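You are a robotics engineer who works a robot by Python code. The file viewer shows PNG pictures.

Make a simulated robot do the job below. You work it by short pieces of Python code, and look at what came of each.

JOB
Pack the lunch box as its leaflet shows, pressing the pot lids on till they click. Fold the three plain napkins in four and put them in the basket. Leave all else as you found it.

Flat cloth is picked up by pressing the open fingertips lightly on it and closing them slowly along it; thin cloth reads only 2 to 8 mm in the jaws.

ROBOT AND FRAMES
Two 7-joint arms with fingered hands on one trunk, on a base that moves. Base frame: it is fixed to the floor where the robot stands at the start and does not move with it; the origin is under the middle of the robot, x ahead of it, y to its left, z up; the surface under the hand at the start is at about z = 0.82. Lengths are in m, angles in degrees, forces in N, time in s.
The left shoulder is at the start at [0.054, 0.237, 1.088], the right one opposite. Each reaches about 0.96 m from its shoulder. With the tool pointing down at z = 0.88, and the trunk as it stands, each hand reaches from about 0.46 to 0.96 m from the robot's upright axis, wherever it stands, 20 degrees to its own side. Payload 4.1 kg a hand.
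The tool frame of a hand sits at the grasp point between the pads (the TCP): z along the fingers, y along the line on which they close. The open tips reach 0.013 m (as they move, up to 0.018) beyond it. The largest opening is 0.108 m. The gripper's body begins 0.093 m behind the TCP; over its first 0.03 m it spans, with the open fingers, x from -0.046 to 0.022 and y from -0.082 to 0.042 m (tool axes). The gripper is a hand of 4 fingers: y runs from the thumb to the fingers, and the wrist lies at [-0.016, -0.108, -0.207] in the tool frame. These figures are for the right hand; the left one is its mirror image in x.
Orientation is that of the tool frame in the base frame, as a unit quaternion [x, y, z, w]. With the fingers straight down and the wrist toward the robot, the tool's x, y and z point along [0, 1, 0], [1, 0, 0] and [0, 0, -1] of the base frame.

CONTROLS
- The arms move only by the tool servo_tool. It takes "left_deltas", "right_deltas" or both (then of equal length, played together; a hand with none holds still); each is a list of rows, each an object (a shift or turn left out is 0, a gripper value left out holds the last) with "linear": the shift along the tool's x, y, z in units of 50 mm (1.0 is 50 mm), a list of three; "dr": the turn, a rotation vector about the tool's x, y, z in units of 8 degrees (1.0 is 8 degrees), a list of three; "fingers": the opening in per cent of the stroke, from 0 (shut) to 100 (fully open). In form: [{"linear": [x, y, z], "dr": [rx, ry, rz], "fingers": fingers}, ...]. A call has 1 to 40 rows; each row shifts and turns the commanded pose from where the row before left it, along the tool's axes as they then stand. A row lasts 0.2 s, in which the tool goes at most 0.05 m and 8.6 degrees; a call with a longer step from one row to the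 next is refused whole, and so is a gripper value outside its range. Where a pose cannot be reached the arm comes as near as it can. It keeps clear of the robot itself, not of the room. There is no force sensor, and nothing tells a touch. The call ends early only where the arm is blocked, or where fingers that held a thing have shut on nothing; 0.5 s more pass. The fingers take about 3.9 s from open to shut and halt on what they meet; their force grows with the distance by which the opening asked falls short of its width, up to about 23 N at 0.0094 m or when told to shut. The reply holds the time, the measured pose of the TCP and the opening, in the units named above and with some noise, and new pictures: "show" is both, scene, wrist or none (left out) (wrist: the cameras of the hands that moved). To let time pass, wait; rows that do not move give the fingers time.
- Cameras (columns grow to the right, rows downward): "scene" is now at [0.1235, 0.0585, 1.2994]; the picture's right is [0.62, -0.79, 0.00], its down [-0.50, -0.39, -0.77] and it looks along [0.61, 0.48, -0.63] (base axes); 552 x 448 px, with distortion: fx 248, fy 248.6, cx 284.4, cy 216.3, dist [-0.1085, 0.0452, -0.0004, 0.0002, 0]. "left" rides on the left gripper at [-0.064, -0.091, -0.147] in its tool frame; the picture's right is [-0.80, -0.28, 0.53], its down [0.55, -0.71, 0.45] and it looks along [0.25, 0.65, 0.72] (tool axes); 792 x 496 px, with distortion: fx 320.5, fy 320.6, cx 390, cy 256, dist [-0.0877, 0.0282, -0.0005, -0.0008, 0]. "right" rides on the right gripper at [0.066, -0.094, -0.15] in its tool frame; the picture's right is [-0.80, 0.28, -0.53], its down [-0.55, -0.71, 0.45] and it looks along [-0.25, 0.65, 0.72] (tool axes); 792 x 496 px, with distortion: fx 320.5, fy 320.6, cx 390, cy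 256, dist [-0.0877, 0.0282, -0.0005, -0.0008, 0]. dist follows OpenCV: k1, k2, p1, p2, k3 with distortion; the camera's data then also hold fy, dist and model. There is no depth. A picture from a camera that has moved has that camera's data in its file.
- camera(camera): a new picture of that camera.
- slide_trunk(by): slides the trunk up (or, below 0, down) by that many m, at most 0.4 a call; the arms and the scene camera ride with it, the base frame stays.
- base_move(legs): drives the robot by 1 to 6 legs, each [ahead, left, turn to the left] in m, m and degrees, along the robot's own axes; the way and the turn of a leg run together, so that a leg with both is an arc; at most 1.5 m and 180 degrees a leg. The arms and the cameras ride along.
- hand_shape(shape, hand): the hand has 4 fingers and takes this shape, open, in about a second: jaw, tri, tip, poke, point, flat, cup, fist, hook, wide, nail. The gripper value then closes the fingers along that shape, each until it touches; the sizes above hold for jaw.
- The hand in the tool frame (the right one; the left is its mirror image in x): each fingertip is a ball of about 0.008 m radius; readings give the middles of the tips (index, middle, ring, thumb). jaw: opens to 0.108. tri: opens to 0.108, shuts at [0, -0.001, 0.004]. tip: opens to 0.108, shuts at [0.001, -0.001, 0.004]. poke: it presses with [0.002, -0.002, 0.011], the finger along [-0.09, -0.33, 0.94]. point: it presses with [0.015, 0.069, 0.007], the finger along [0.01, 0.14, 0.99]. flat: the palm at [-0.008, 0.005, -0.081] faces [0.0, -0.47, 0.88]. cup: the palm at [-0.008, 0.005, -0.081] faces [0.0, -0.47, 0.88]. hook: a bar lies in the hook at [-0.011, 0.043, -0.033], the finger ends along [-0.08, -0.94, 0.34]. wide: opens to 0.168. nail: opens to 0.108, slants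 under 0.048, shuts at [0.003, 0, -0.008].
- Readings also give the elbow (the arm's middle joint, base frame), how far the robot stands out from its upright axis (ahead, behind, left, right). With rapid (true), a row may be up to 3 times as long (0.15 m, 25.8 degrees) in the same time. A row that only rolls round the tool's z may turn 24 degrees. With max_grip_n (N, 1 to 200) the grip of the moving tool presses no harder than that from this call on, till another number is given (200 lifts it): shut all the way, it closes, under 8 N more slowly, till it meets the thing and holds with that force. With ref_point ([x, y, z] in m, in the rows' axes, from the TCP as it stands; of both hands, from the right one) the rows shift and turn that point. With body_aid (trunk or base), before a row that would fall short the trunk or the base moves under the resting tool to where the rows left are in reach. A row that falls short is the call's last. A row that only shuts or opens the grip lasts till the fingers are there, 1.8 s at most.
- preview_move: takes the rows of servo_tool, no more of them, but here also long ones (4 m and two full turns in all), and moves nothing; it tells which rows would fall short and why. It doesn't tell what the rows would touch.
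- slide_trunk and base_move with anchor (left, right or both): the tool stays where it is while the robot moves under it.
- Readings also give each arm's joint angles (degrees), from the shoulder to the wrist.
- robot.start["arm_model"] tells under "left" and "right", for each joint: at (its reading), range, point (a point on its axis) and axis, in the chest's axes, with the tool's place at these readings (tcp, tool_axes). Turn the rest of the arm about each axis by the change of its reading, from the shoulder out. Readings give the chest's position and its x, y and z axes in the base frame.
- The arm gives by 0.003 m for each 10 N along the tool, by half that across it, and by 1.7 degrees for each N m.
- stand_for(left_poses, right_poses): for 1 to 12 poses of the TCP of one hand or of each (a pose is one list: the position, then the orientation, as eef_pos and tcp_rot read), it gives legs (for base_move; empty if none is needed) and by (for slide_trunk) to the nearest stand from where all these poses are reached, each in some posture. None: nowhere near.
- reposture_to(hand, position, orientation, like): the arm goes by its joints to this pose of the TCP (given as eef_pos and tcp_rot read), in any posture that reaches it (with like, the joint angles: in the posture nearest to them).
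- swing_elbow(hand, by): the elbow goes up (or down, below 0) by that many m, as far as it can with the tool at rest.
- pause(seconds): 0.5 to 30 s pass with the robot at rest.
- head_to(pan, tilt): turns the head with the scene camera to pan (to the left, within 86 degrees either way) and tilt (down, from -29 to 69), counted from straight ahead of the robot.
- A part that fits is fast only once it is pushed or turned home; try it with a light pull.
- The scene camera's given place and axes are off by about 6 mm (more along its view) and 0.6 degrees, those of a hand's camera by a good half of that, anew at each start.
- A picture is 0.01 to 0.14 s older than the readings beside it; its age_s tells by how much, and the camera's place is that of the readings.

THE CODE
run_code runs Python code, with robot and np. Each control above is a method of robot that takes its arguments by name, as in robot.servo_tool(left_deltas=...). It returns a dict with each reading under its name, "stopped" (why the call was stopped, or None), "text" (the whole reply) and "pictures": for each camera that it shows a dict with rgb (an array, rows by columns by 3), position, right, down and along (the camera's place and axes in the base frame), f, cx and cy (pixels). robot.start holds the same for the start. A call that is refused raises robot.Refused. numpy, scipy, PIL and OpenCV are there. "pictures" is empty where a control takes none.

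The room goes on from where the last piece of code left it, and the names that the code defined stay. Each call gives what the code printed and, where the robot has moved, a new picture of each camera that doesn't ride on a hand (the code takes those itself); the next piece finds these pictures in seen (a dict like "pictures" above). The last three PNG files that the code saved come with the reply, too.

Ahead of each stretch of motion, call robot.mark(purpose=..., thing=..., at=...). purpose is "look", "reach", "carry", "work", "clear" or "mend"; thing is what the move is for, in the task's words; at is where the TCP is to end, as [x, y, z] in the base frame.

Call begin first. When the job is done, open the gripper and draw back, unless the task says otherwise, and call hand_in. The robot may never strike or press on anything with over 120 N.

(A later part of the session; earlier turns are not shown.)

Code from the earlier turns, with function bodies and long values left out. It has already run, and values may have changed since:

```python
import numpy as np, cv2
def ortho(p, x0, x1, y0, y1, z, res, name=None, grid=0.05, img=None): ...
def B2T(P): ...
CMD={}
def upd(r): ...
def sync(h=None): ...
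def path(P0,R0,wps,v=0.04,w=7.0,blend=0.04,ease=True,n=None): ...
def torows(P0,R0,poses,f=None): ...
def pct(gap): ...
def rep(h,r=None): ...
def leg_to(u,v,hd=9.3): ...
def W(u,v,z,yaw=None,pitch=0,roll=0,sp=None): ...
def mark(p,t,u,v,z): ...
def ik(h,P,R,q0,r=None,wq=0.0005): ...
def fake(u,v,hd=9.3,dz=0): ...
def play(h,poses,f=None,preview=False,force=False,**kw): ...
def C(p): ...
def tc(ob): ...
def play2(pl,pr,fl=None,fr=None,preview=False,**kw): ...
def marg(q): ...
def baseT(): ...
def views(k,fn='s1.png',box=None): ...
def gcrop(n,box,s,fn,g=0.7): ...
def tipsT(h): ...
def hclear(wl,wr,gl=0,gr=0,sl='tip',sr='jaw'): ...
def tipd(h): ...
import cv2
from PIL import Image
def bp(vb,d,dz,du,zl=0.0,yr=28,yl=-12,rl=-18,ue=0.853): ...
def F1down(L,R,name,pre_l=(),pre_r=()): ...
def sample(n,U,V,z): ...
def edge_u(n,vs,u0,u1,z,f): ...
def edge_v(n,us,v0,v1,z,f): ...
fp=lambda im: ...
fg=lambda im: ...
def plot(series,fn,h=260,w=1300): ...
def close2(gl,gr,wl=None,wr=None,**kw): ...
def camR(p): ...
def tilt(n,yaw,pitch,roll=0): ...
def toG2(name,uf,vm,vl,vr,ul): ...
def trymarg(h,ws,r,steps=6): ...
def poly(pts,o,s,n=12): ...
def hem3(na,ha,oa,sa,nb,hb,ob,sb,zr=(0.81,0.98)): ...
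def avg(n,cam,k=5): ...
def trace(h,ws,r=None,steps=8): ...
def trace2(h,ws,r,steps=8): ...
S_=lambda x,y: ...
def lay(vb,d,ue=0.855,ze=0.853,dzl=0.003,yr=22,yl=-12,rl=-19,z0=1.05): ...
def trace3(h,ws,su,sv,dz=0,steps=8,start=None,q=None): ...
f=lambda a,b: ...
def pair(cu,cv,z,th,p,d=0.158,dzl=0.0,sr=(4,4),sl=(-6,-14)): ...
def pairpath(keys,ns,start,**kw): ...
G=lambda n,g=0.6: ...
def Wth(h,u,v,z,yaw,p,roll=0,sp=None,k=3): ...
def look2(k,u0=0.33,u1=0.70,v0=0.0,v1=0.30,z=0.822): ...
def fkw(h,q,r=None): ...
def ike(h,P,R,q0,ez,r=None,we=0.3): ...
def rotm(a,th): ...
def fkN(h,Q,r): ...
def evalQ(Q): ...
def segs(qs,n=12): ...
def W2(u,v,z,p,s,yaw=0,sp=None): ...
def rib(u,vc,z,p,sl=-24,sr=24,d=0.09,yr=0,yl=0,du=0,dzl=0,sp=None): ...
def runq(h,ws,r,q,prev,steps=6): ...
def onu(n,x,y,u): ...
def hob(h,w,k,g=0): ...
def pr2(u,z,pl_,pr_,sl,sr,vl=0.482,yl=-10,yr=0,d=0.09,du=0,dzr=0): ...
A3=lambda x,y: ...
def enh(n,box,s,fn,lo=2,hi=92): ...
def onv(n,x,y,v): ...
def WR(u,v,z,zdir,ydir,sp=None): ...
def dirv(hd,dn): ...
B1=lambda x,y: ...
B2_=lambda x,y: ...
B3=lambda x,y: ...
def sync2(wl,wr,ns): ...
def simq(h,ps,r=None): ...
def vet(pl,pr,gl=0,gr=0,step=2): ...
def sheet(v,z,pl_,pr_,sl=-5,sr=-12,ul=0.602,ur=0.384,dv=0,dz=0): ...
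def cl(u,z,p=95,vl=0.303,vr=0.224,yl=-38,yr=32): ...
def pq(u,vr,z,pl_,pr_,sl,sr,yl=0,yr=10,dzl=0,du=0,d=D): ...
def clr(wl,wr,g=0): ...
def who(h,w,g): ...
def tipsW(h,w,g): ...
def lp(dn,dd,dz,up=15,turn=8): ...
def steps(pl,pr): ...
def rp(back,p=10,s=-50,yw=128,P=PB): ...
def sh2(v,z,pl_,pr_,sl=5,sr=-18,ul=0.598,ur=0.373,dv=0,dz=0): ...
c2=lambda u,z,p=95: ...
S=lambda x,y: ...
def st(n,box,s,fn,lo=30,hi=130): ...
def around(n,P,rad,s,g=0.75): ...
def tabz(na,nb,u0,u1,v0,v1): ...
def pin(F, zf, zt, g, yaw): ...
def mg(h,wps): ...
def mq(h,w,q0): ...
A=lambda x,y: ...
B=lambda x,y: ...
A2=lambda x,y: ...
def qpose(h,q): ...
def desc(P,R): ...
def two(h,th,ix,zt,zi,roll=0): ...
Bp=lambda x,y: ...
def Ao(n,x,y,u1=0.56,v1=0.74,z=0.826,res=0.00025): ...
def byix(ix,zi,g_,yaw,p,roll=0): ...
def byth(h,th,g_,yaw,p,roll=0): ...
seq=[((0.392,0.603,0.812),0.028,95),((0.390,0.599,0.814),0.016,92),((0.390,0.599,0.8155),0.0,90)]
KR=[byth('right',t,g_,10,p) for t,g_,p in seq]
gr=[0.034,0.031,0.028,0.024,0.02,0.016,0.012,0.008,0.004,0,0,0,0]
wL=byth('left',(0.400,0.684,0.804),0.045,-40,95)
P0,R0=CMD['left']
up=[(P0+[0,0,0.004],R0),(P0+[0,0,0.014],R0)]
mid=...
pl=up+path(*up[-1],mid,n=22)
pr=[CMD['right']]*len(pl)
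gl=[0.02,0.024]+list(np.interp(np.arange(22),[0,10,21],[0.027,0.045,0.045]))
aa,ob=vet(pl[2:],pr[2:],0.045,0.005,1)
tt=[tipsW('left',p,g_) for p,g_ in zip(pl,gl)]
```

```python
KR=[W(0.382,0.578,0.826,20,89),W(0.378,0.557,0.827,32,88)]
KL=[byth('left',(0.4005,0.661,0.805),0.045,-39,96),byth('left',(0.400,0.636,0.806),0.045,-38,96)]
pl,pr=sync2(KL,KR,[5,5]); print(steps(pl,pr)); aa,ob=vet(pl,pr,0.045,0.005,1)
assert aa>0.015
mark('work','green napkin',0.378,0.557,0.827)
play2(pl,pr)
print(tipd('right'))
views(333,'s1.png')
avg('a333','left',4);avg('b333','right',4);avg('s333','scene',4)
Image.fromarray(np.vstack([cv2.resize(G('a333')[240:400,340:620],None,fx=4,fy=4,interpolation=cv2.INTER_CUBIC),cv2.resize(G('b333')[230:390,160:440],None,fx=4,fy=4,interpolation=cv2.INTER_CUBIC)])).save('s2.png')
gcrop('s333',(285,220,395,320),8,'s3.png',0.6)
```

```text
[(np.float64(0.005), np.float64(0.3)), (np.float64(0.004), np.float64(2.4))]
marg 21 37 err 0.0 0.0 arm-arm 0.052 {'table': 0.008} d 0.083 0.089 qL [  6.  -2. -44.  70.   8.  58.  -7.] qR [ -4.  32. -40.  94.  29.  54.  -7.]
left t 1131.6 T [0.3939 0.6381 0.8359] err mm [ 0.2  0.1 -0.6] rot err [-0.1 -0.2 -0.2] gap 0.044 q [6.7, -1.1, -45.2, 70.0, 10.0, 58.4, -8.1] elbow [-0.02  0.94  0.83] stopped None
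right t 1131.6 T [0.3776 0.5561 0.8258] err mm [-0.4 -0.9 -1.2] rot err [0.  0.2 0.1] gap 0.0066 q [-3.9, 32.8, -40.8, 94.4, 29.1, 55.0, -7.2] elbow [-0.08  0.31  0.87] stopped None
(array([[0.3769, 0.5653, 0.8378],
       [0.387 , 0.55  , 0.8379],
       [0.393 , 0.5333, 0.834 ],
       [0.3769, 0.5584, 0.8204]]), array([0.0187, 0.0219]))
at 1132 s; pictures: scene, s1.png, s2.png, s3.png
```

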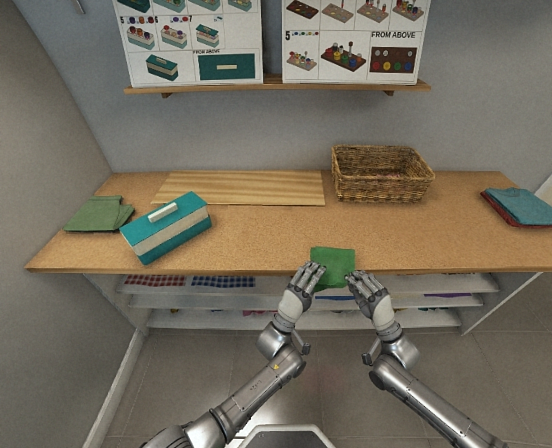

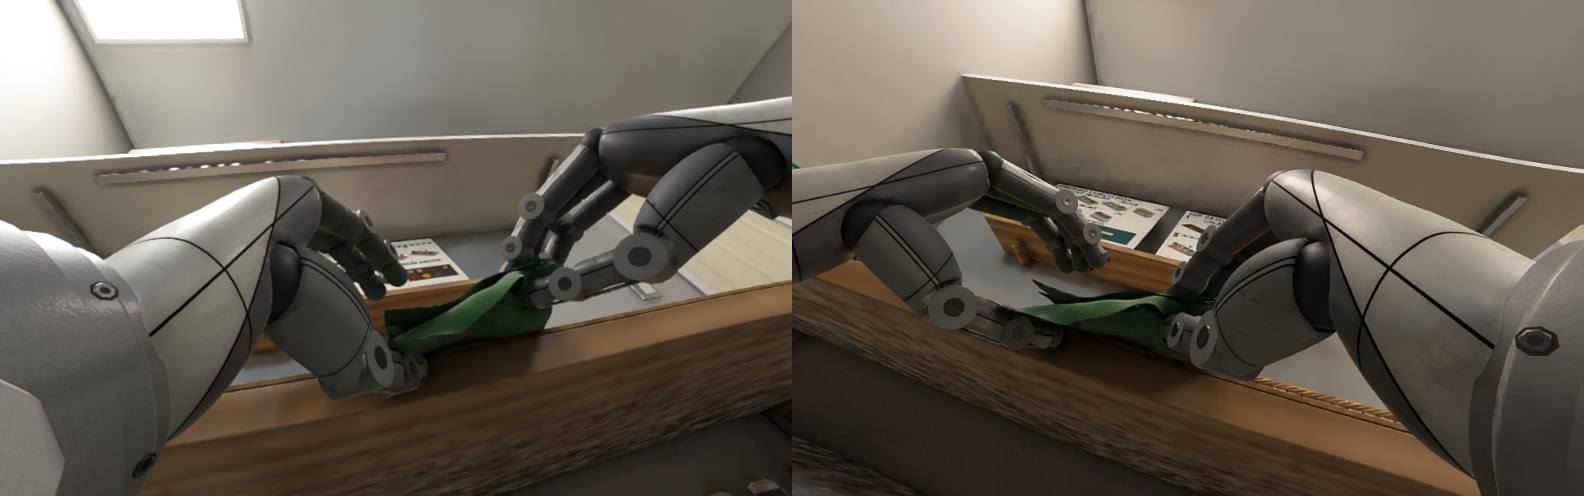

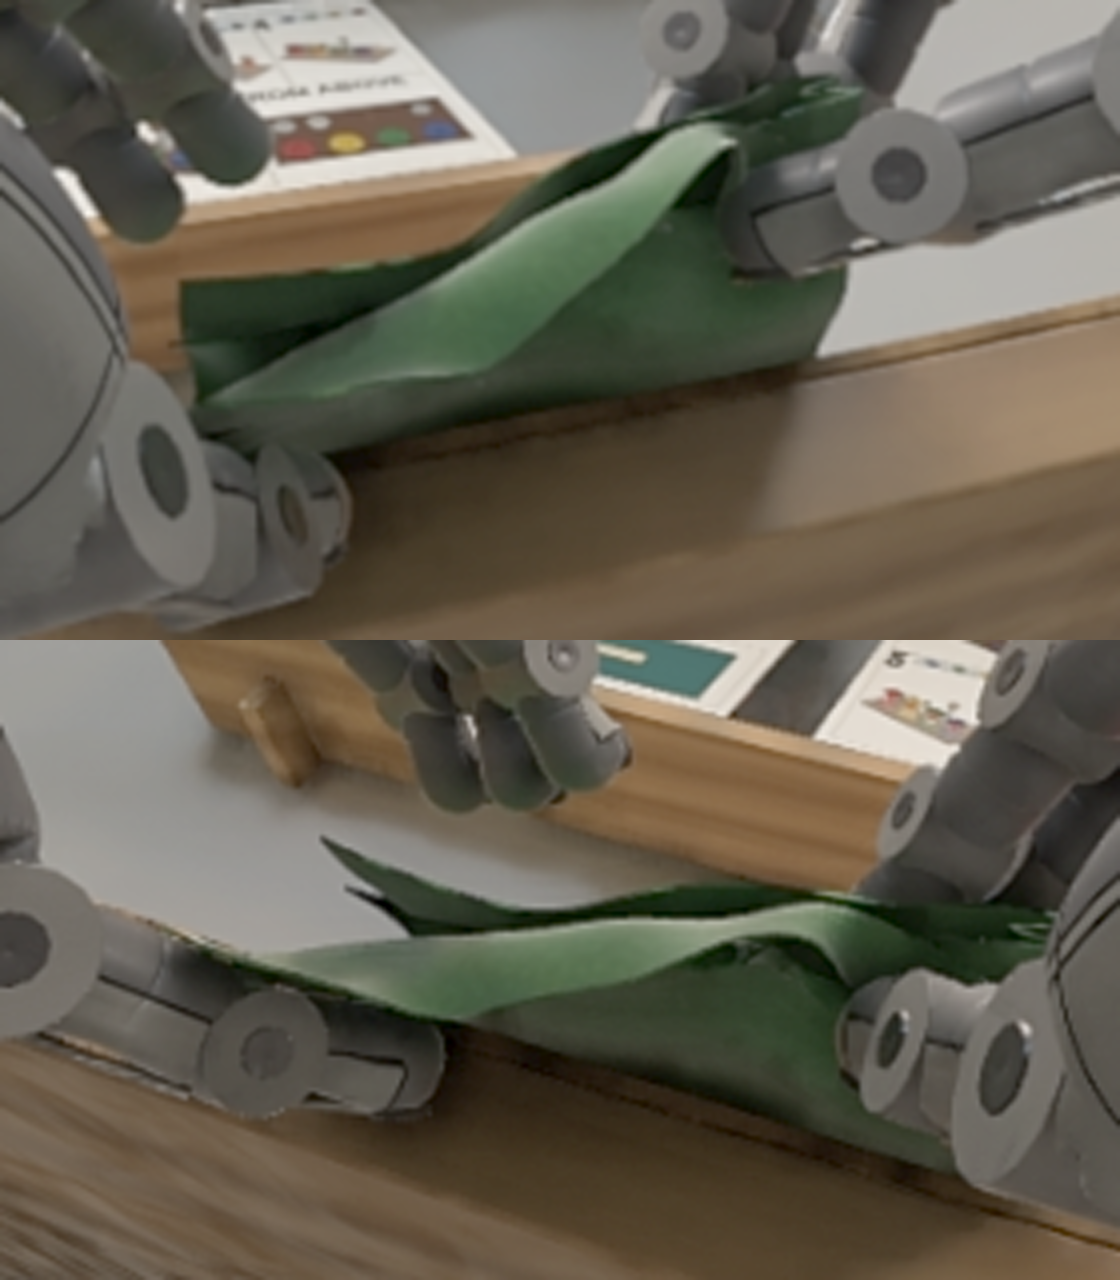

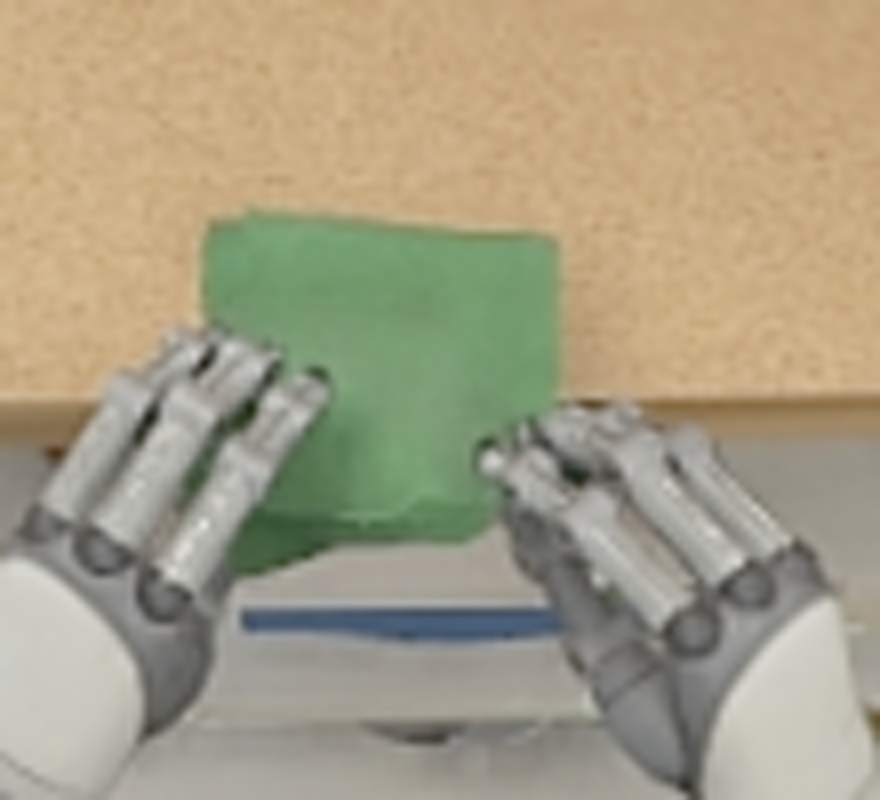

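```python
A=lambda x,y:('a333',340+(x+.5)/4-.5,240+(y+.5)/4-.5)
B=lambda x,y:('b333',160+(x+.5)/4-.5,230+(y-640+.5)/4-.5)
tc([A(180,282),B(320,836)]);tc([A(170,343),B(345,886)]);tc([A(190,408),B(165,930)])
print(tipsT('left'))
ortho(C('s333'),0.32,0.54,0.48,0.72,0.828,0.0003,'s1.png',0.02)
```

```text
[0.3663 0.6472 0.8192] [array([0.3, 0.8]), array([ 0.1, -0.7])]
[0.3792 0.6479 0.8193] [array([0.5, 1.3]), array([ 0.1, -1.1])]
[0.3574 0.6514 0.7953] [array([0.8, 2.1]), array([ 0.3, -1.8])]
[[0.3891 0.6311 0.8665]
 [0.4006 0.6456 0.866 ]
 [0.4095 0.6616 0.8671]
 [0.4005 0.637  0.8066]]
at 1132 s; pictures: s1.png
```

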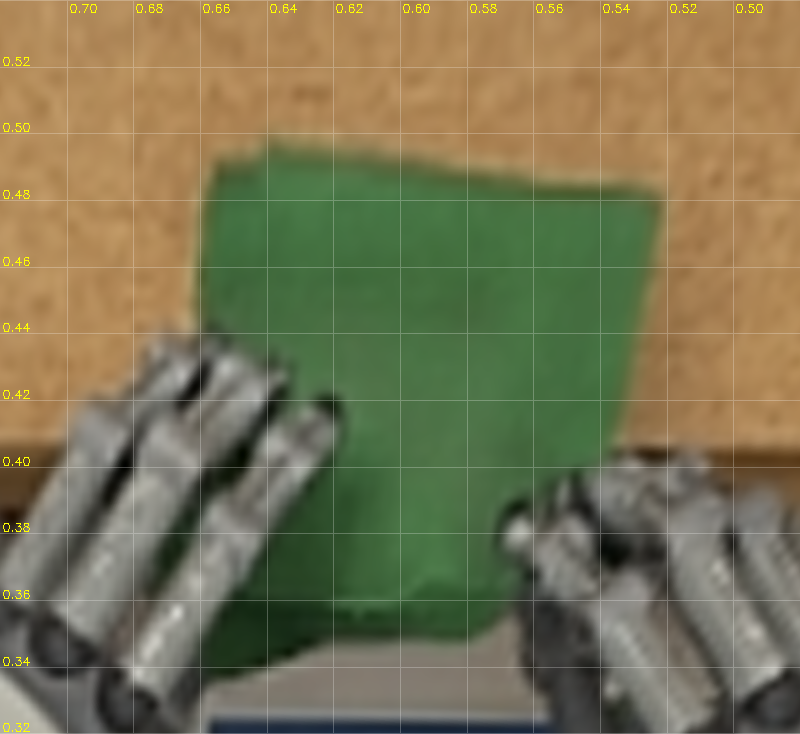

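```python
KL=[byth('left',(0.398,0.634,0.811),0.024,-38,93),byth('left',(0.396,0.633,0.8155),0.0,-38,90)]
pl,pr=sync2(KL,[CMD['right']+(None,)]*2,[5,5]); pl+=[pl[-1]]*3; pr+=[pr[-1]]*3
gl=[0.041,0.036,0.032,0.028,0.024,0.019,0.014,0.009,0.004,0,0,0,0]
aa,ob=vet(pl,pr,0.02,0.005,2); assert aa>0.015
mark('reach','green napkin',*B2T(KL[-1][0]))
play('left',pl,[pct(x) for x in gl],max_grip_n=20)
print(tipd('left'),tipd('right'))
views(334,'s1.png')
avg('a334','left',4);avg('b334','right',4);avg('s334','scene',4)
Image.fromarray(np.vstack([cv2.resize(G('a334')[240:400,340:620],None,fx=4,fy=4,interpolation=cv2.INTER_CUBIC),cv2.resize(G('b334')[230:390,160:440],None,fx=4,fy=4,interpolation=cv2.INTER_CUBIC)])).save('s2.png')
gcrop('s334',(285,220,395,320),8,'s3.png',0.6)
```

```text
marg 22 50 err 0.0 0.0 arm-arm 0.043 {'table': 0.01} d 0.08 0.082 qL [  4.  -0. -44.  74.   9.  50.  -8.] qR [ -4.  32. -41.  94.  29.  55.  -7.]
left t 1134.8 T [0.3944 0.6361 0.8234] err mm [ 0.1  0.5 -0.6] rot err [ 0.2 -0.2 -0.1] gap 0.0045 q [4.4, -0.5, -44.5, 74.2, 9.1, 50.0, -8.3] elbow [-0.03  0.95  0.83] stopped None
(array([[0.3928, 0.6281, 0.8327],
       [0.4022, 0.6421, 0.8327],
       [0.4117, 0.6577, 0.8298],
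       [0.3944, 0.6342, 0.8159]]), array([0.0179, 0.0201])) (array([[0.3768, 0.5651, 0.8376],
       [0.3869, 0.5498, 0.8377],
       [0.3928, 0.5331, 0.8338],
       [0.3768, 0.5582, 0.8202]]), array([0.0187, 0.0219]))
at 1136 s; pictures: scene, s1.png, s2.png, s3.png
```

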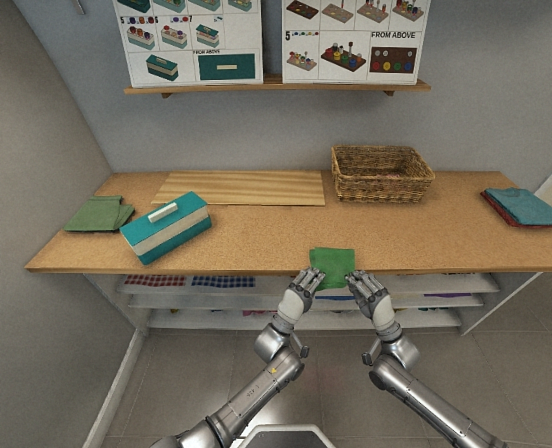

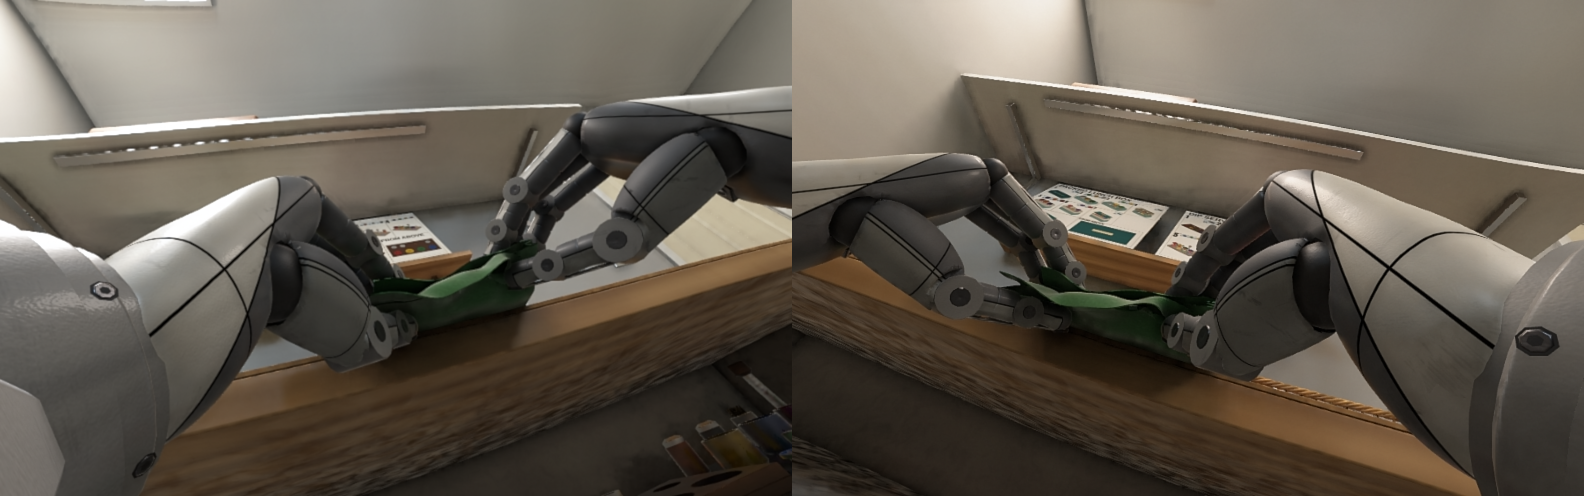

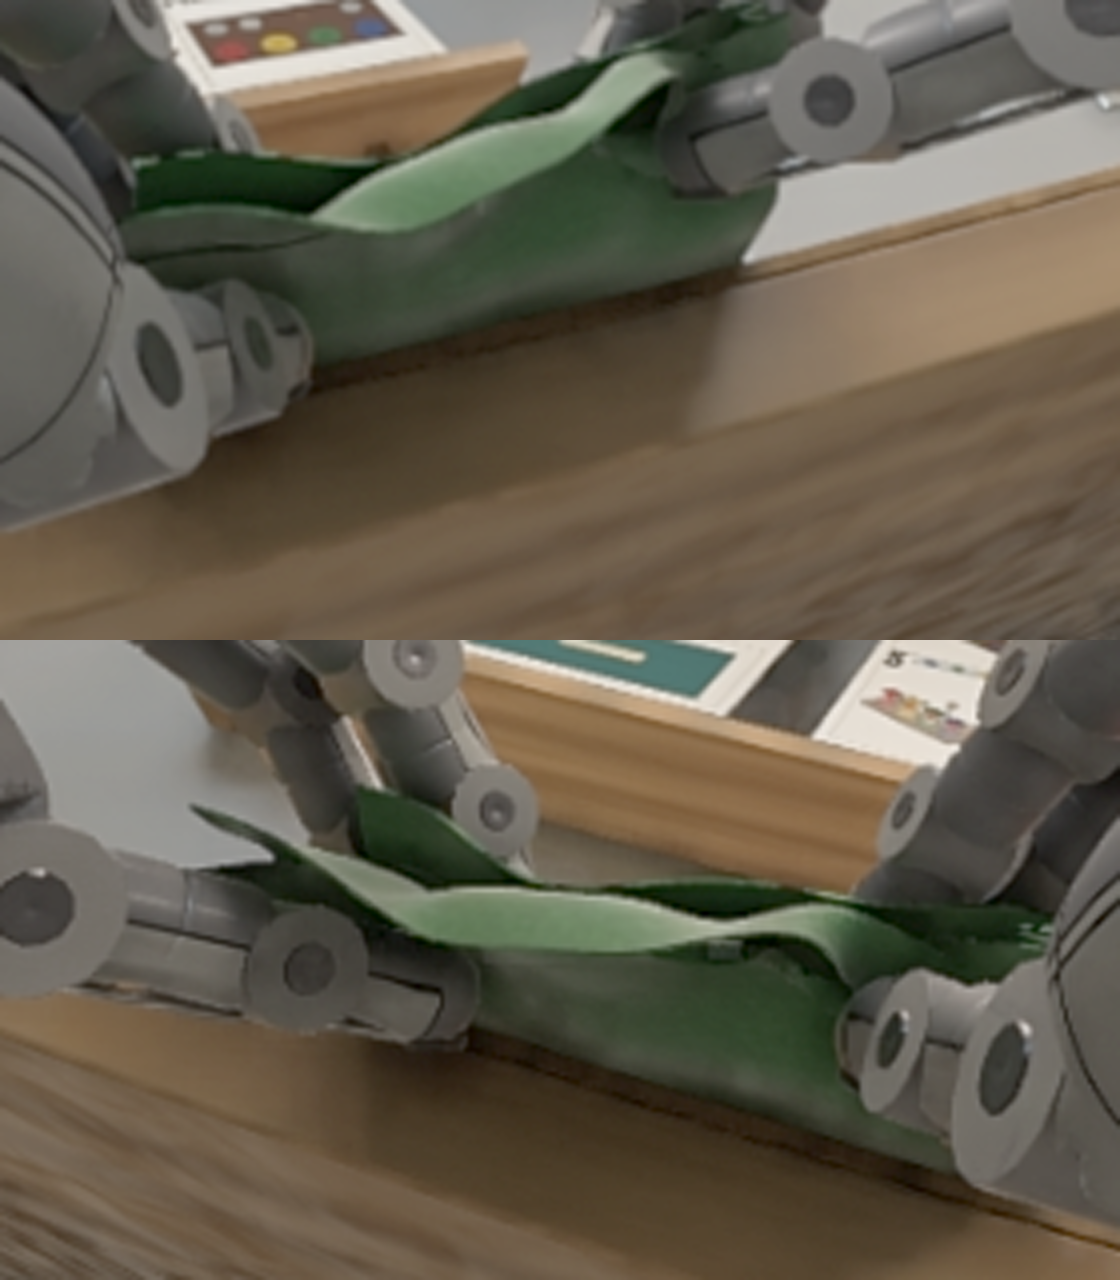

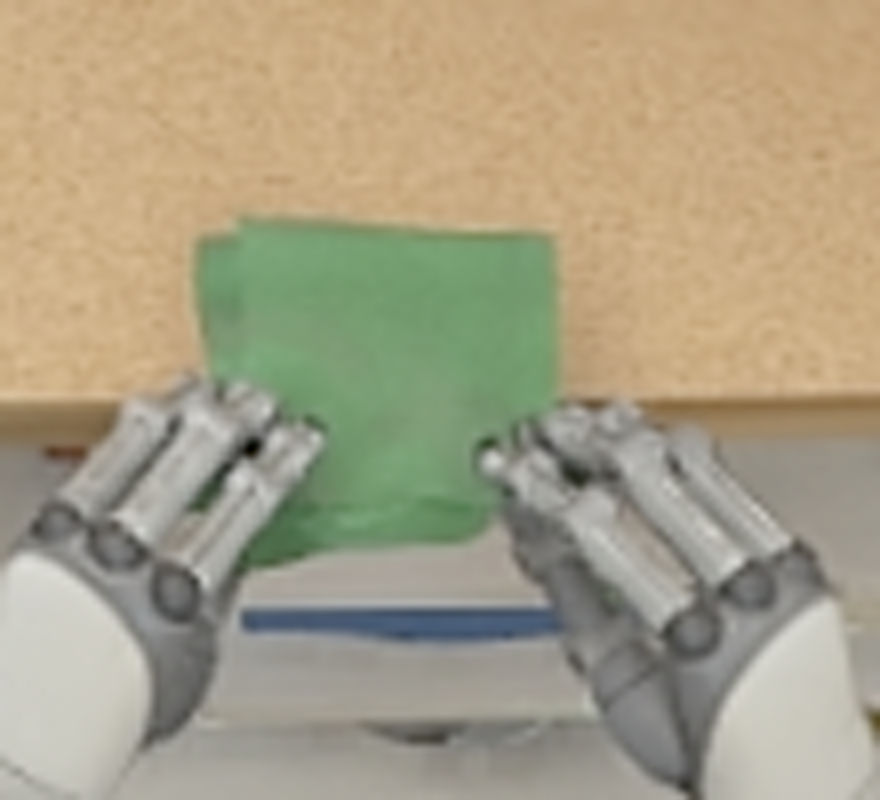

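```python
def duo(u,vc,z,p,du,dz,sl=-25,sr=25,yl=0,yr=0,d=0.0812):
    dv=np.sqrt(d*d-du*du-dz*dz); return W2(u+du/2,vc+dv/2,z+dz/2,p,sl,yl),W2(u-du/2,vc-dv/2,z-dz/2,p,sr,yr)
KU=[duo(0.395,0.597,0.868,80,0.012,-0.005,-35,30),duo(0.45,0.60,0.955,64,0.005,-0.007,-31,28),duo(0.525,0.61,1.04,52,0,-0.007,-28,26),duo(0.565,0.62,1.088,46,0,-0.007,-26,25)]
pl,pr=sync2([k[0] for k in KU],[k[1] for k in KU],[4,5,5,3]); print(steps(pl,pr)); vet(pl,pr,0.005,0.005,1); play2(pl,pr,preview=True)
QL,_=simq('left',pl); QR,_=simq('right',pr)
vb=0.375
KD=[duo(0.755,vb,1.06,42,0,-0.007),duo(0.768,vb,1.01,32,0,-0.007),duo(0.768,vb,0.975,22,0,-0.006),duo(0.773,vb,0.956,14,-0.001,-0.006),duo(0.799,vb,0.938,5,-0.003,-0.005),duo(0.824,vb,0.909,-3,-0.005,-0.003),duo(0.839,vb,0.884,-8,-0.006,-0.001),duo(0.845,vb,0.871,-9,-0.007,0)]
r2=fake(0.015,vb+0.737-0.62,dz=0.125)
ql,qr=QL[-1],QR[-1]
for k in KD:
    ql,e1=ik('left',k[0][0],k[0][1],ql,r2); qr,e2=ik('right',k[1][0],k[1][1],qr,r2)
    print(B2T(k[0][0]).round(3),np.round(clr(*k),3),who('left',k[0],0)[3],[hob(h,w,'shelf') for h,w in zip(('left','right'),k)],round(marg(ql)),round(marg(qr)),round(e1+e2,2))
print(ql.round(),qr.round())
```

```text
[(np.float64(0.023), np.float64(3.3)), (np.float64(0.024), np.float64(3.2))]
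marg 0 17 err 0.0 0.0 arm-arm 0.043 {'table': 0.011} d 0.08 0.081 qL [ 31. -23. -14. 103. -15. -50.  18.] qR [ 28.   5.  -1. 120.  15. -60.  16.]
['left hand would fall short: row 15, 16, 17 (row 15: joint 5 at its end (1 is at the shoulder); short by 0.016 m and 2.0 degrees; another posture of the arm reaches the last pose; with body_aid the robot looks for a place from which the rows are in reach)', 'left fingertips at the last pose, as now bent (base frame): [[0.459, 0.736, 1.09], [0.461, 0.752, 1.085], [0.461, 0.769, 1.079], [0.448, 0.741, 1.078]]']
[0.755 0.415 1.056] [0.096 0.103 0.044] 1.039 [0.088, 0.084] 1 29 0.0
[0.768 0.415 1.006] [0.058 0.064 0.044] 0.988 [0.11, 0.103] 1 29 0.0
[0.768 0.415 0.972] [0.034 0.039 0.044] 0.951 [0.133, 0.127] 1 29 0.0
[0.772 0.415 0.953] [0.03  0.034 0.044] 0.931 [0.14, 0.134] 2 30 0.0
[0.798 0.415 0.936] [0.04  0.045 0.044] 0.911 [0.105, 0.103] 5 31 0.0
[0.821 0.415 0.908] [0.046 0.05  0.044] 0.882 [0.076, 0.075] 9 33 0.0
[0.836 0.415 0.884] [0.038 0.033 0.044] 0.858 [0.074, 0.075] 12 33 0.0
[0.842 0.415 0.871] [0.031 0.025 0.044] 0.845 [0.081, 0.083] 13 33 0.0
[ 68. -10.   6.  32.   9. -60.  31.] [ 55.  10.  -1.  52.  29. -73.  21.]
at 1136 s; pictures: scene
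```

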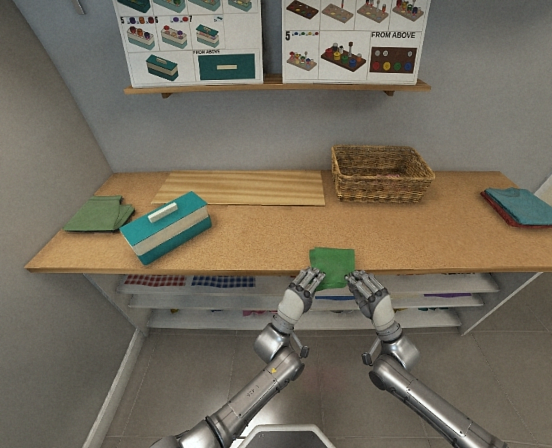

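```python
def trial(vcs,sls,srs=(30,28,26,25)):
    KU=[duo(0.395,vcs[0],0.868,80,0.012,-0.005,sls[0],srs[0]),duo(0.45,vcs[1],0.955,64,0.005,-0.007,sls[1],srs[1]),duo(0.525,vcs[2],1.04,52,0,-0.007,sls[2],srs[2]),duo(0.565,vcs[3],1.088,46,0,-0.007,sls[3],srs[3])]
    ext=[duo(0.61,vcs[3],0.98,22,0,-0.006),duo(0.68,vcs[3],0.88,-9,-0.006,0)]
    pl,pr=sync2([k[0] for k in KU+ext],[k[1] for k in KU+ext],[4,5,5,3,5,5])
    pv=robot.preview_move(left_deltas=torows(*CMD['left'],pl,None),right_deltas=torows(*CMD['right'],pr,None))
    QL,_=simq('left',pl); QR,_=simq('right',pr)
    print(vcs,sls,pv['text'].split('\n')[0][:150],'|',[tuple(q[4:].round().astype(int).tolist()) for q in QL[1:17:3]],[tuple(q[4:].round().astype(int).tolist()) for q in QR[1:17:3]]); return KU
for vcs,sls in (((0.60,0.64,0.69,0.72),(-35,-31,-28,-26)),((0.60,0.63,0.67,0.69),(-38,-38,-32,-26)),((0.60,0.64,0.69,0.72),(-40,-40,-33,-26)),((0.597,0.60,0.63,0.66),(-42,-45,-36,-26))):
    trial(vcs,sls)
```

```text
(0.6, 0.64, 0.69, 0.72) (-35, -31, -28, -26) left hand would fall short: row 15, 16, 17, 18, 19, 20, 21, 22, 23, 24, 25, 26, 27 (row 15: joint 5 at its end (1 is at the shoulder); short by 0.017  | [(9, 39, -8), (8, 21, -7), (5, -3, -4), (1, -24, 0), (-1, -42, 6), (-1, -57, 11)] [(32, 45, -9), (36, 25, -11), (32, -8, -10), (19, -32, -3), (8, -49, 4), (1, -60, 10)]
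(0.6, 0.63, 0.67, 0.69) (-38, -38, -32, -26) every row is in reach | [(9, 40, -7), (9, 22, -4), (8, -1, 1), (5, -22, 6), (1, -40, 11), (-5, -55, 16)] [(32, 45, -9), (36, 25, -11), (32, -7, -9), (20, -32, -2), (10, -49, 6), (5, -61, 12)]
(0.6, 0.64, 0.69, 0.72) (-40, -40, -33, -26) every row is in reach | [(9, 40, -6), (10, 22, -2), (10, -1, 4), (7, -21, 10), (3, -40, 15), (-2, -56, 19)] [(32, 45, -9), (36, 25, -11), (32, -8, -10), (19, -32, -3), (8, -49, 4), (1, -60, 10)]
(0.597, 0.6, 0.63, 0.66) (-42, -45, -36, -26) every row is in reach | [(10, 40, -5), (10, 23, 0), (11, 2, 6), (7, -19, 10), (0, -37, 15), (-10, -53, 18)] [(32, 45, -9), (37, 26, -11), (35, -6, -8), (24, -30, 1), (15, -48, 9), (9, -61, 15)]
at 1136 s; pictures: scene
```

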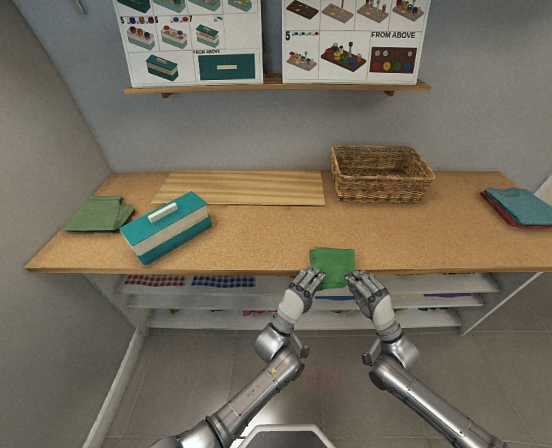

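```python
KU=trial((0.598,0.62,0.665,0.69),(-41,-43,-35,-26))
pl,pr=sync2([k[0] for k in KU],[k[1] for k in KU],[4,5,5,3]); print(steps(pl,pr)); aa,ob=vet(pl,pr,0.005,0.005,1)
assert aa>0.02
mark('carry','green napkin',0.565,0.69,1.088)
play2(pl,pr)
print(tipd('left')[1],tipd('right')[1])
views(335,'s1.png')
avg('a335','left',4);avg('b335','right',4);avg('s335','scene',4)
gcrop('s335',(240,130,360,250),7,'s2.png',0.6)
Image.fromarray(np.hstack([cv2.resize(G('a335')[230:496,340:640],None,fx=2.6,fy=2.6,interpolation=cv2.INTER_CUBIC),cv2.resize(G('b335')[230:496,150:450],None,fx=2.6,fy=2.6,interpolation=cv2.INTER_CUBIC)])).save('s3.png')
```

```text
(0.598, 0.62, 0.665, 0.69) (-41, -43, -35, -26) every row is in reach | [(10, 40, -5), (10, 23, -1), (11, 1, 5), (7, -20, 11), (3, -38, 16), (-6, -54, 20)] [(32, 45, -9), (37, 26, -11), (33, -7, -9), (21, -31, -1), (11, -49, 7), (5, -61, 12)]
[(np.float64(0.025), np.float64(3.6)), (np.float64(0.026), np.float64(3.2))]
marg 10 16 err 0.0 0.0 arm-arm 0.043 {'table': 0.011} d 0.08 0.081 qL [ 30. -13. -13. 110.  -6. -54.  19.] qR [ 30.  -7.  -4. 118.   5. -61.  12.]
left t 1140.0 T [0.5661 0.731  1.084 ] err mm [ 1.1  0.6 -0.5] rot err [-0.1 -0.   0.1] gap 0.0039 q [34.3, 8.3, -29.7, 110.4, -10.7, -53.6, 49.6] elbow [0.16 0.99 0.9 ] stopped None
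right t 1140.0 T [0.5648 0.6495 1.0908] err mm [-0.2 -0.1 -0.7] rot err [ 0.1 -0.1  0.3] gap 0.006 q [29.3, 11.9, -17.3, 118.5, 2.1, -55.8, 36.1] elbow [0.15 0.45 0.89] stopped None
[0.018  0.0201] [0.0187 0.0217]
at 1141 s; pictures: scene, s1.png, s2.png, s3.png
```

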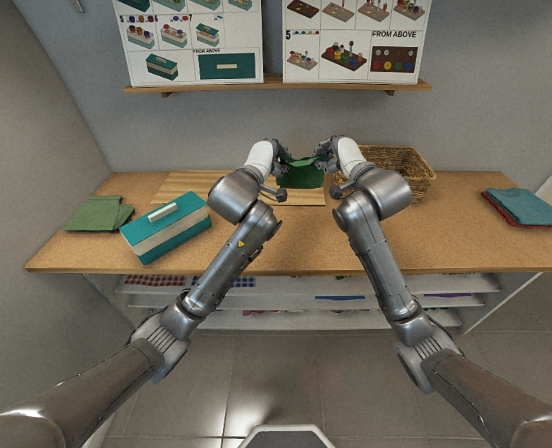

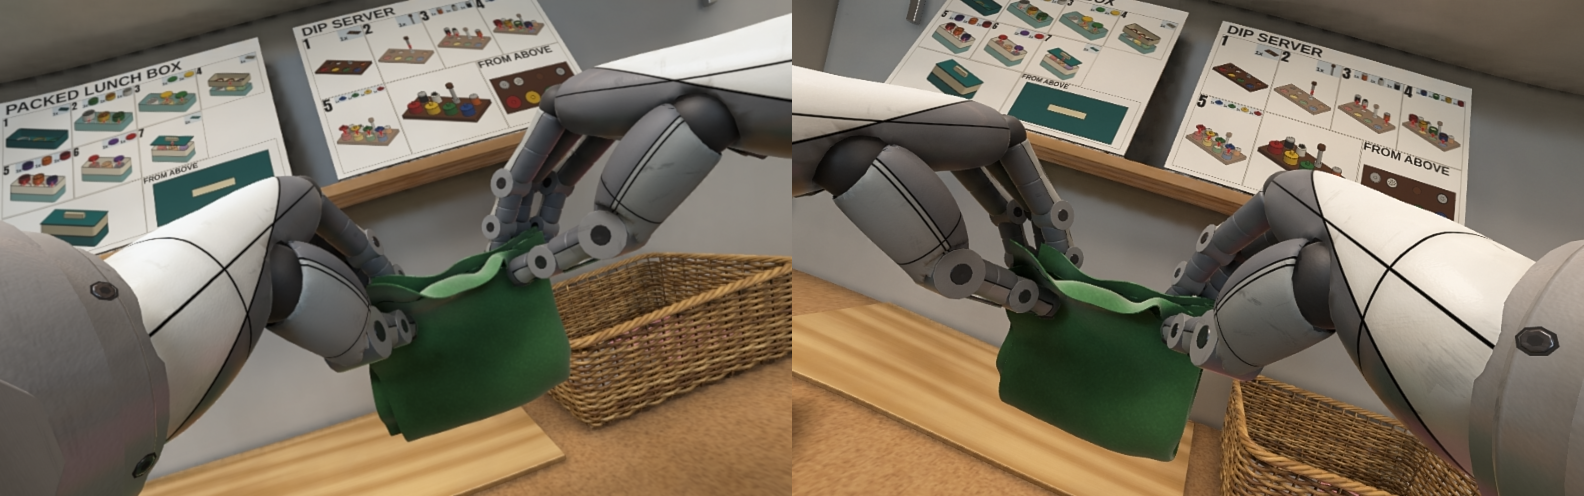

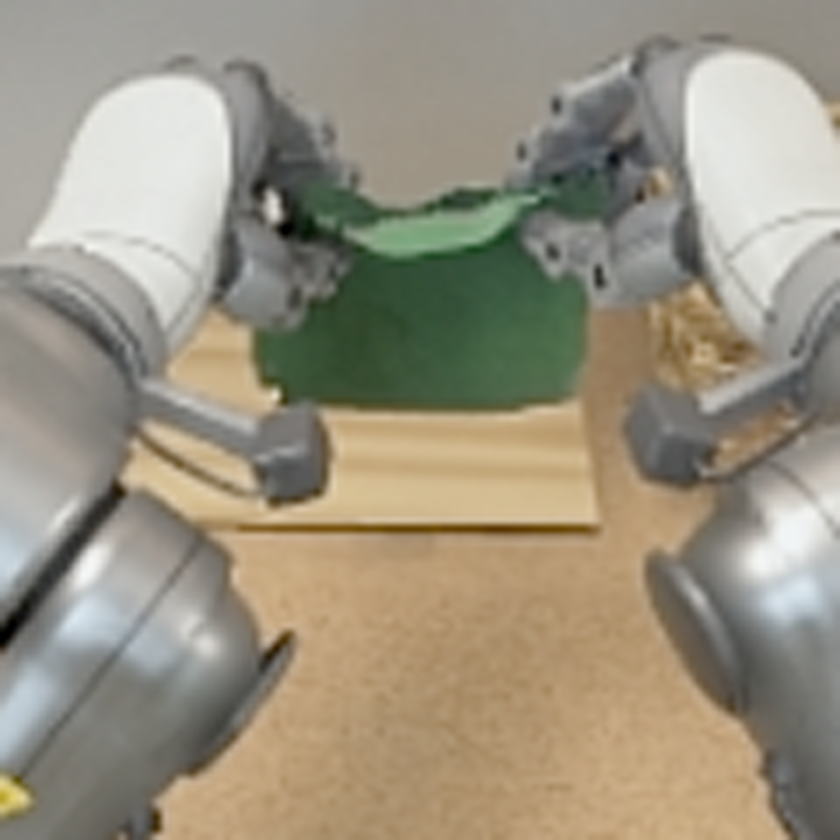

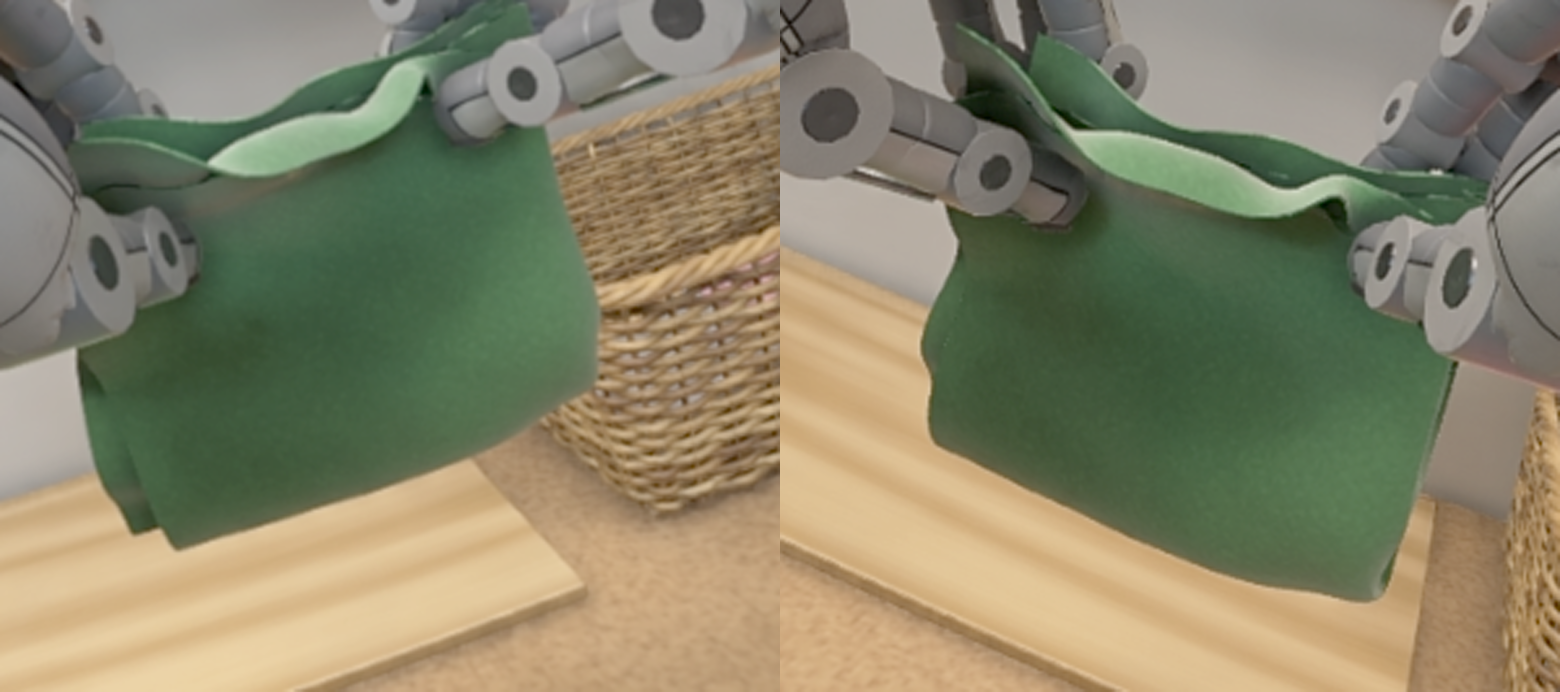

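```python
A=lambda x,y:('a335',340+x/2.6,230+y/2.6)
B=lambda x,y:('b335',150+(x-780)/2.6,230+y/2.6)
tc([A(178,548),B(935,442)]);tc([A(592,392),B(1378,598)])
print(tipsT('left'),tipsT('right'))
for x,y in ((285,405),(575,402)): print([onu(C('s335'),240+x/7,130+y/7,u).round(3) for u in (0.59,0.61)])
```

```text
[0.5696 0.7436 1.0022] [array([0.5, 1.2]), array([ 0.5, -1.2])]
[0.574  0.6291 1.0012] [array([-0.5, -0.8]), array([-0.2,  1. ])]
[[0.5724 0.7217 1.0903]
 [0.5771 0.7386 1.0861]
 [0.5777 0.7559 1.0782]
 [0.5612 0.7291 1.0783]] [[0.5731 0.6585 1.0996]
 [0.5787 0.6418 1.0941]
 [0.5794 0.625  1.0883]
 [0.5608 0.6519 1.0871]]
[array([0.59 , 0.74 , 0.972]), array([0.61 , 0.745, 0.959])]
[array([0.59 , 0.621, 0.975]), array([0.61 , 0.617, 0.96 ])]
at 1141 s; pictures: none, as the robot has not moved
```

```python
mark('carry','green napkin',0.729,0.375,1.088)
r=upd(robot.base_move(legs=[leg_to(0.015,0.412)])); sync()
print(baseT(),r['stopped']); rep('left');rep('right')
views(336,'s1.png')
avg('a336','left',4);avg('b336','right',4);avg('s336','scene',4)
gcrop('s336',(220,120,380,250),6,'s2.png',0.6)
print(tipd('left')[1],tipd('right')[1])
```

```text
(np.float64(0.01514188710046278), np.float64(0.41176537403603625), -0.20000000000000107) None
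left t 1143.7 T [0.7305 0.399  1.0842] err mm [0. 0. 0.] rot err [0. 0. 0.] gap 0.0039 q [34.3, 8.3, -29.7, 110.5, -10.7, -53.7, 49.4] elbow [0.33 0.67 0.9 ] stopped None
right t 1143.7 T [0.7288 0.3176 1.0909] err mm [0. 0. 0.] rot err [0. 0. 0.] gap 0.006 q [29.2, 11.8, -17.2, 118.4, 2.2, -55.5, 35.9] elbow [0.31 0.12 0.89] stopped None
[0.018  0.0201] [0.0187 0.0216]
at 1144 s; pictures: scene, s1.png, s2.png
```

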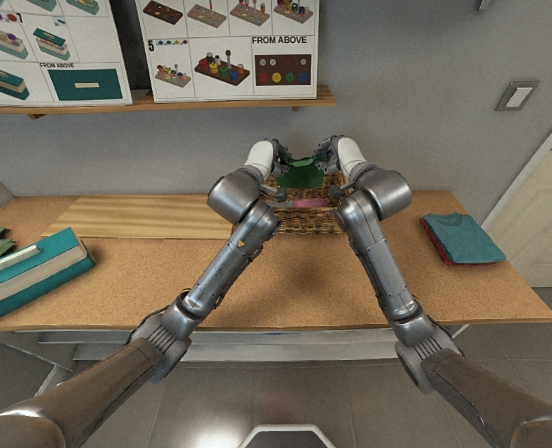

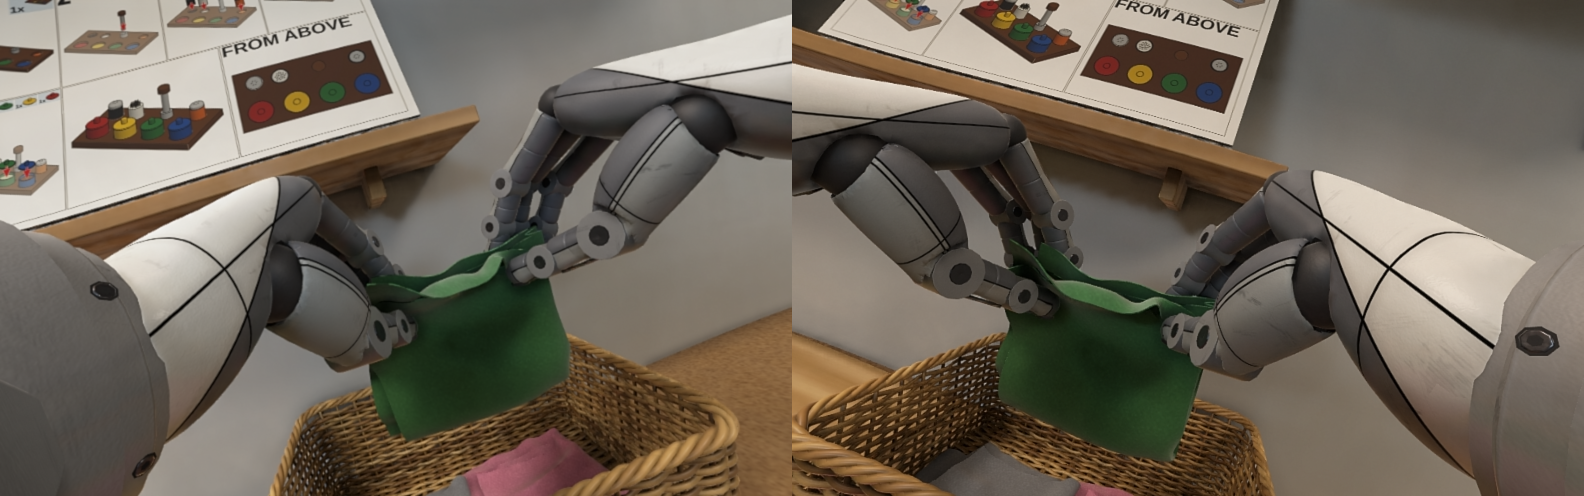

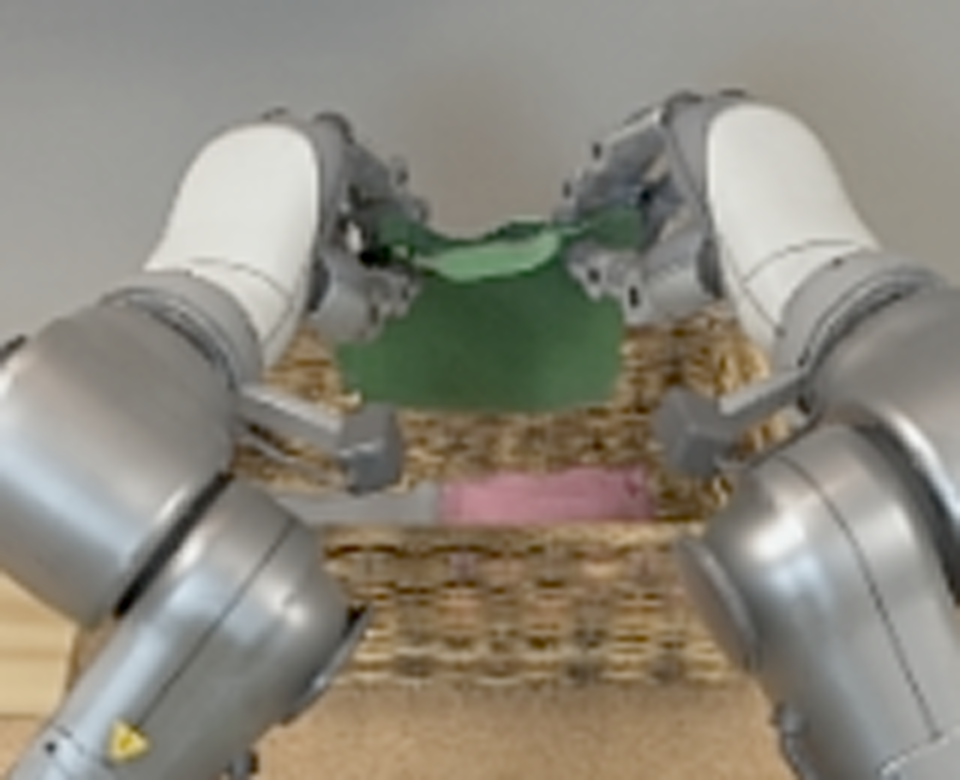

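```python
vb=0.366
KD=[duo(0.757,0.362,1.055,40,0,-0.007),duo(0.772,vb,1.005,29,0,-0.006),duo(0.776,vb,0.966,17,-0.001,-0.005),duo(0.783,vb,0.941,8,-0.002,-0.004),duo(0.808,vb,0.919,-1,-0.004,-0.003),duo(0.829,vb,0.895,-7,-0.005,-0.001)]
for k in KD: print(B2T(k[0][0]).round(3),np.round(clr(*k),3),[hob(h,w,'shelf') for h,w in zip(('left','right'),k)])
pl,pr=sync2([k[0] for k in KD],[k[1] for k in KD],[3,3,3,3,4,4]); print(steps(pl,pr)); aa,ob=vet(pl,pr,0.005,0.005,1)
assert aa>0.02 and ob['basket']>0.018
mark('carry','green napkin',0.829,vb,0.895)
play2(pl,pr)
print(tipd('left')[1],tipd('right')[1])
views(337,'s1.png')
avg('a337','left',4);avg('b337','right',4)
gcrop('a337',(330,150,750,496),2.6,'s2.png',0.55)
gcrop('b337',(60,150,480,496),2.6,'s3.png',0.55)
```

```text
[0.757 0.402 1.051] [0.093 0.099 0.044] [0.088, 0.083]
[0.772 0.406 1.002] [0.057 0.062 0.044] [0.11, 0.104]
[0.776 0.407 0.964] [0.037 0.041 0.044] [0.133, 0.129]
[0.782 0.407 0.939] [0.031 0.035 0.044] [0.127, 0.128]
[0.806 0.407 0.918] [0.041 0.046 0.044] [0.087, 0.088]
[0.826 0.407 0.895] [0.049 0.035 0.044] [0.071, 0.075]
[(np.float64(0.019), np.float64(4.0)), (np.float64(0.019), np.float64(4.0))]
marg 30 28 err 0.0 0.0 arm-arm 0.044 {'table': 0.051, 'shelf': 0.071, 'basket': 0.03} d 0.081 0.081 qL [ 55.   7. -23.  64.  30. -71.  45.] qR [ 52.  11. -15.  67.  32. -74.  36.]
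left t 1148.7 T [0.827  0.4063 0.8946] err mm [ 0.5 -0.2  0.1] rot err [-0.1  0.  -0.2] gap 0.0039 q [56.6, 13.1, -34.2, 66.5, 37.5, -67.2, 52.1] elbow [0.44 0.66 1.02] stopped None
right t 1148.7 T [0.832  0.3252 0.896 ] err mm [ 0.5 -0.3  0.5] rot err [-0.1 -0.1  0.3] gap 0.0029 q [51.5, 11.9, -15.2, 68.2, 32.2, -74.8, 35.8] elbow [0.42 0.16 1.  ] stopped None
[0.0181 0.0201] [0.0182 0.0227]
at 1149 s; pictures: scene, s1.png, s2.png, s3.png
```

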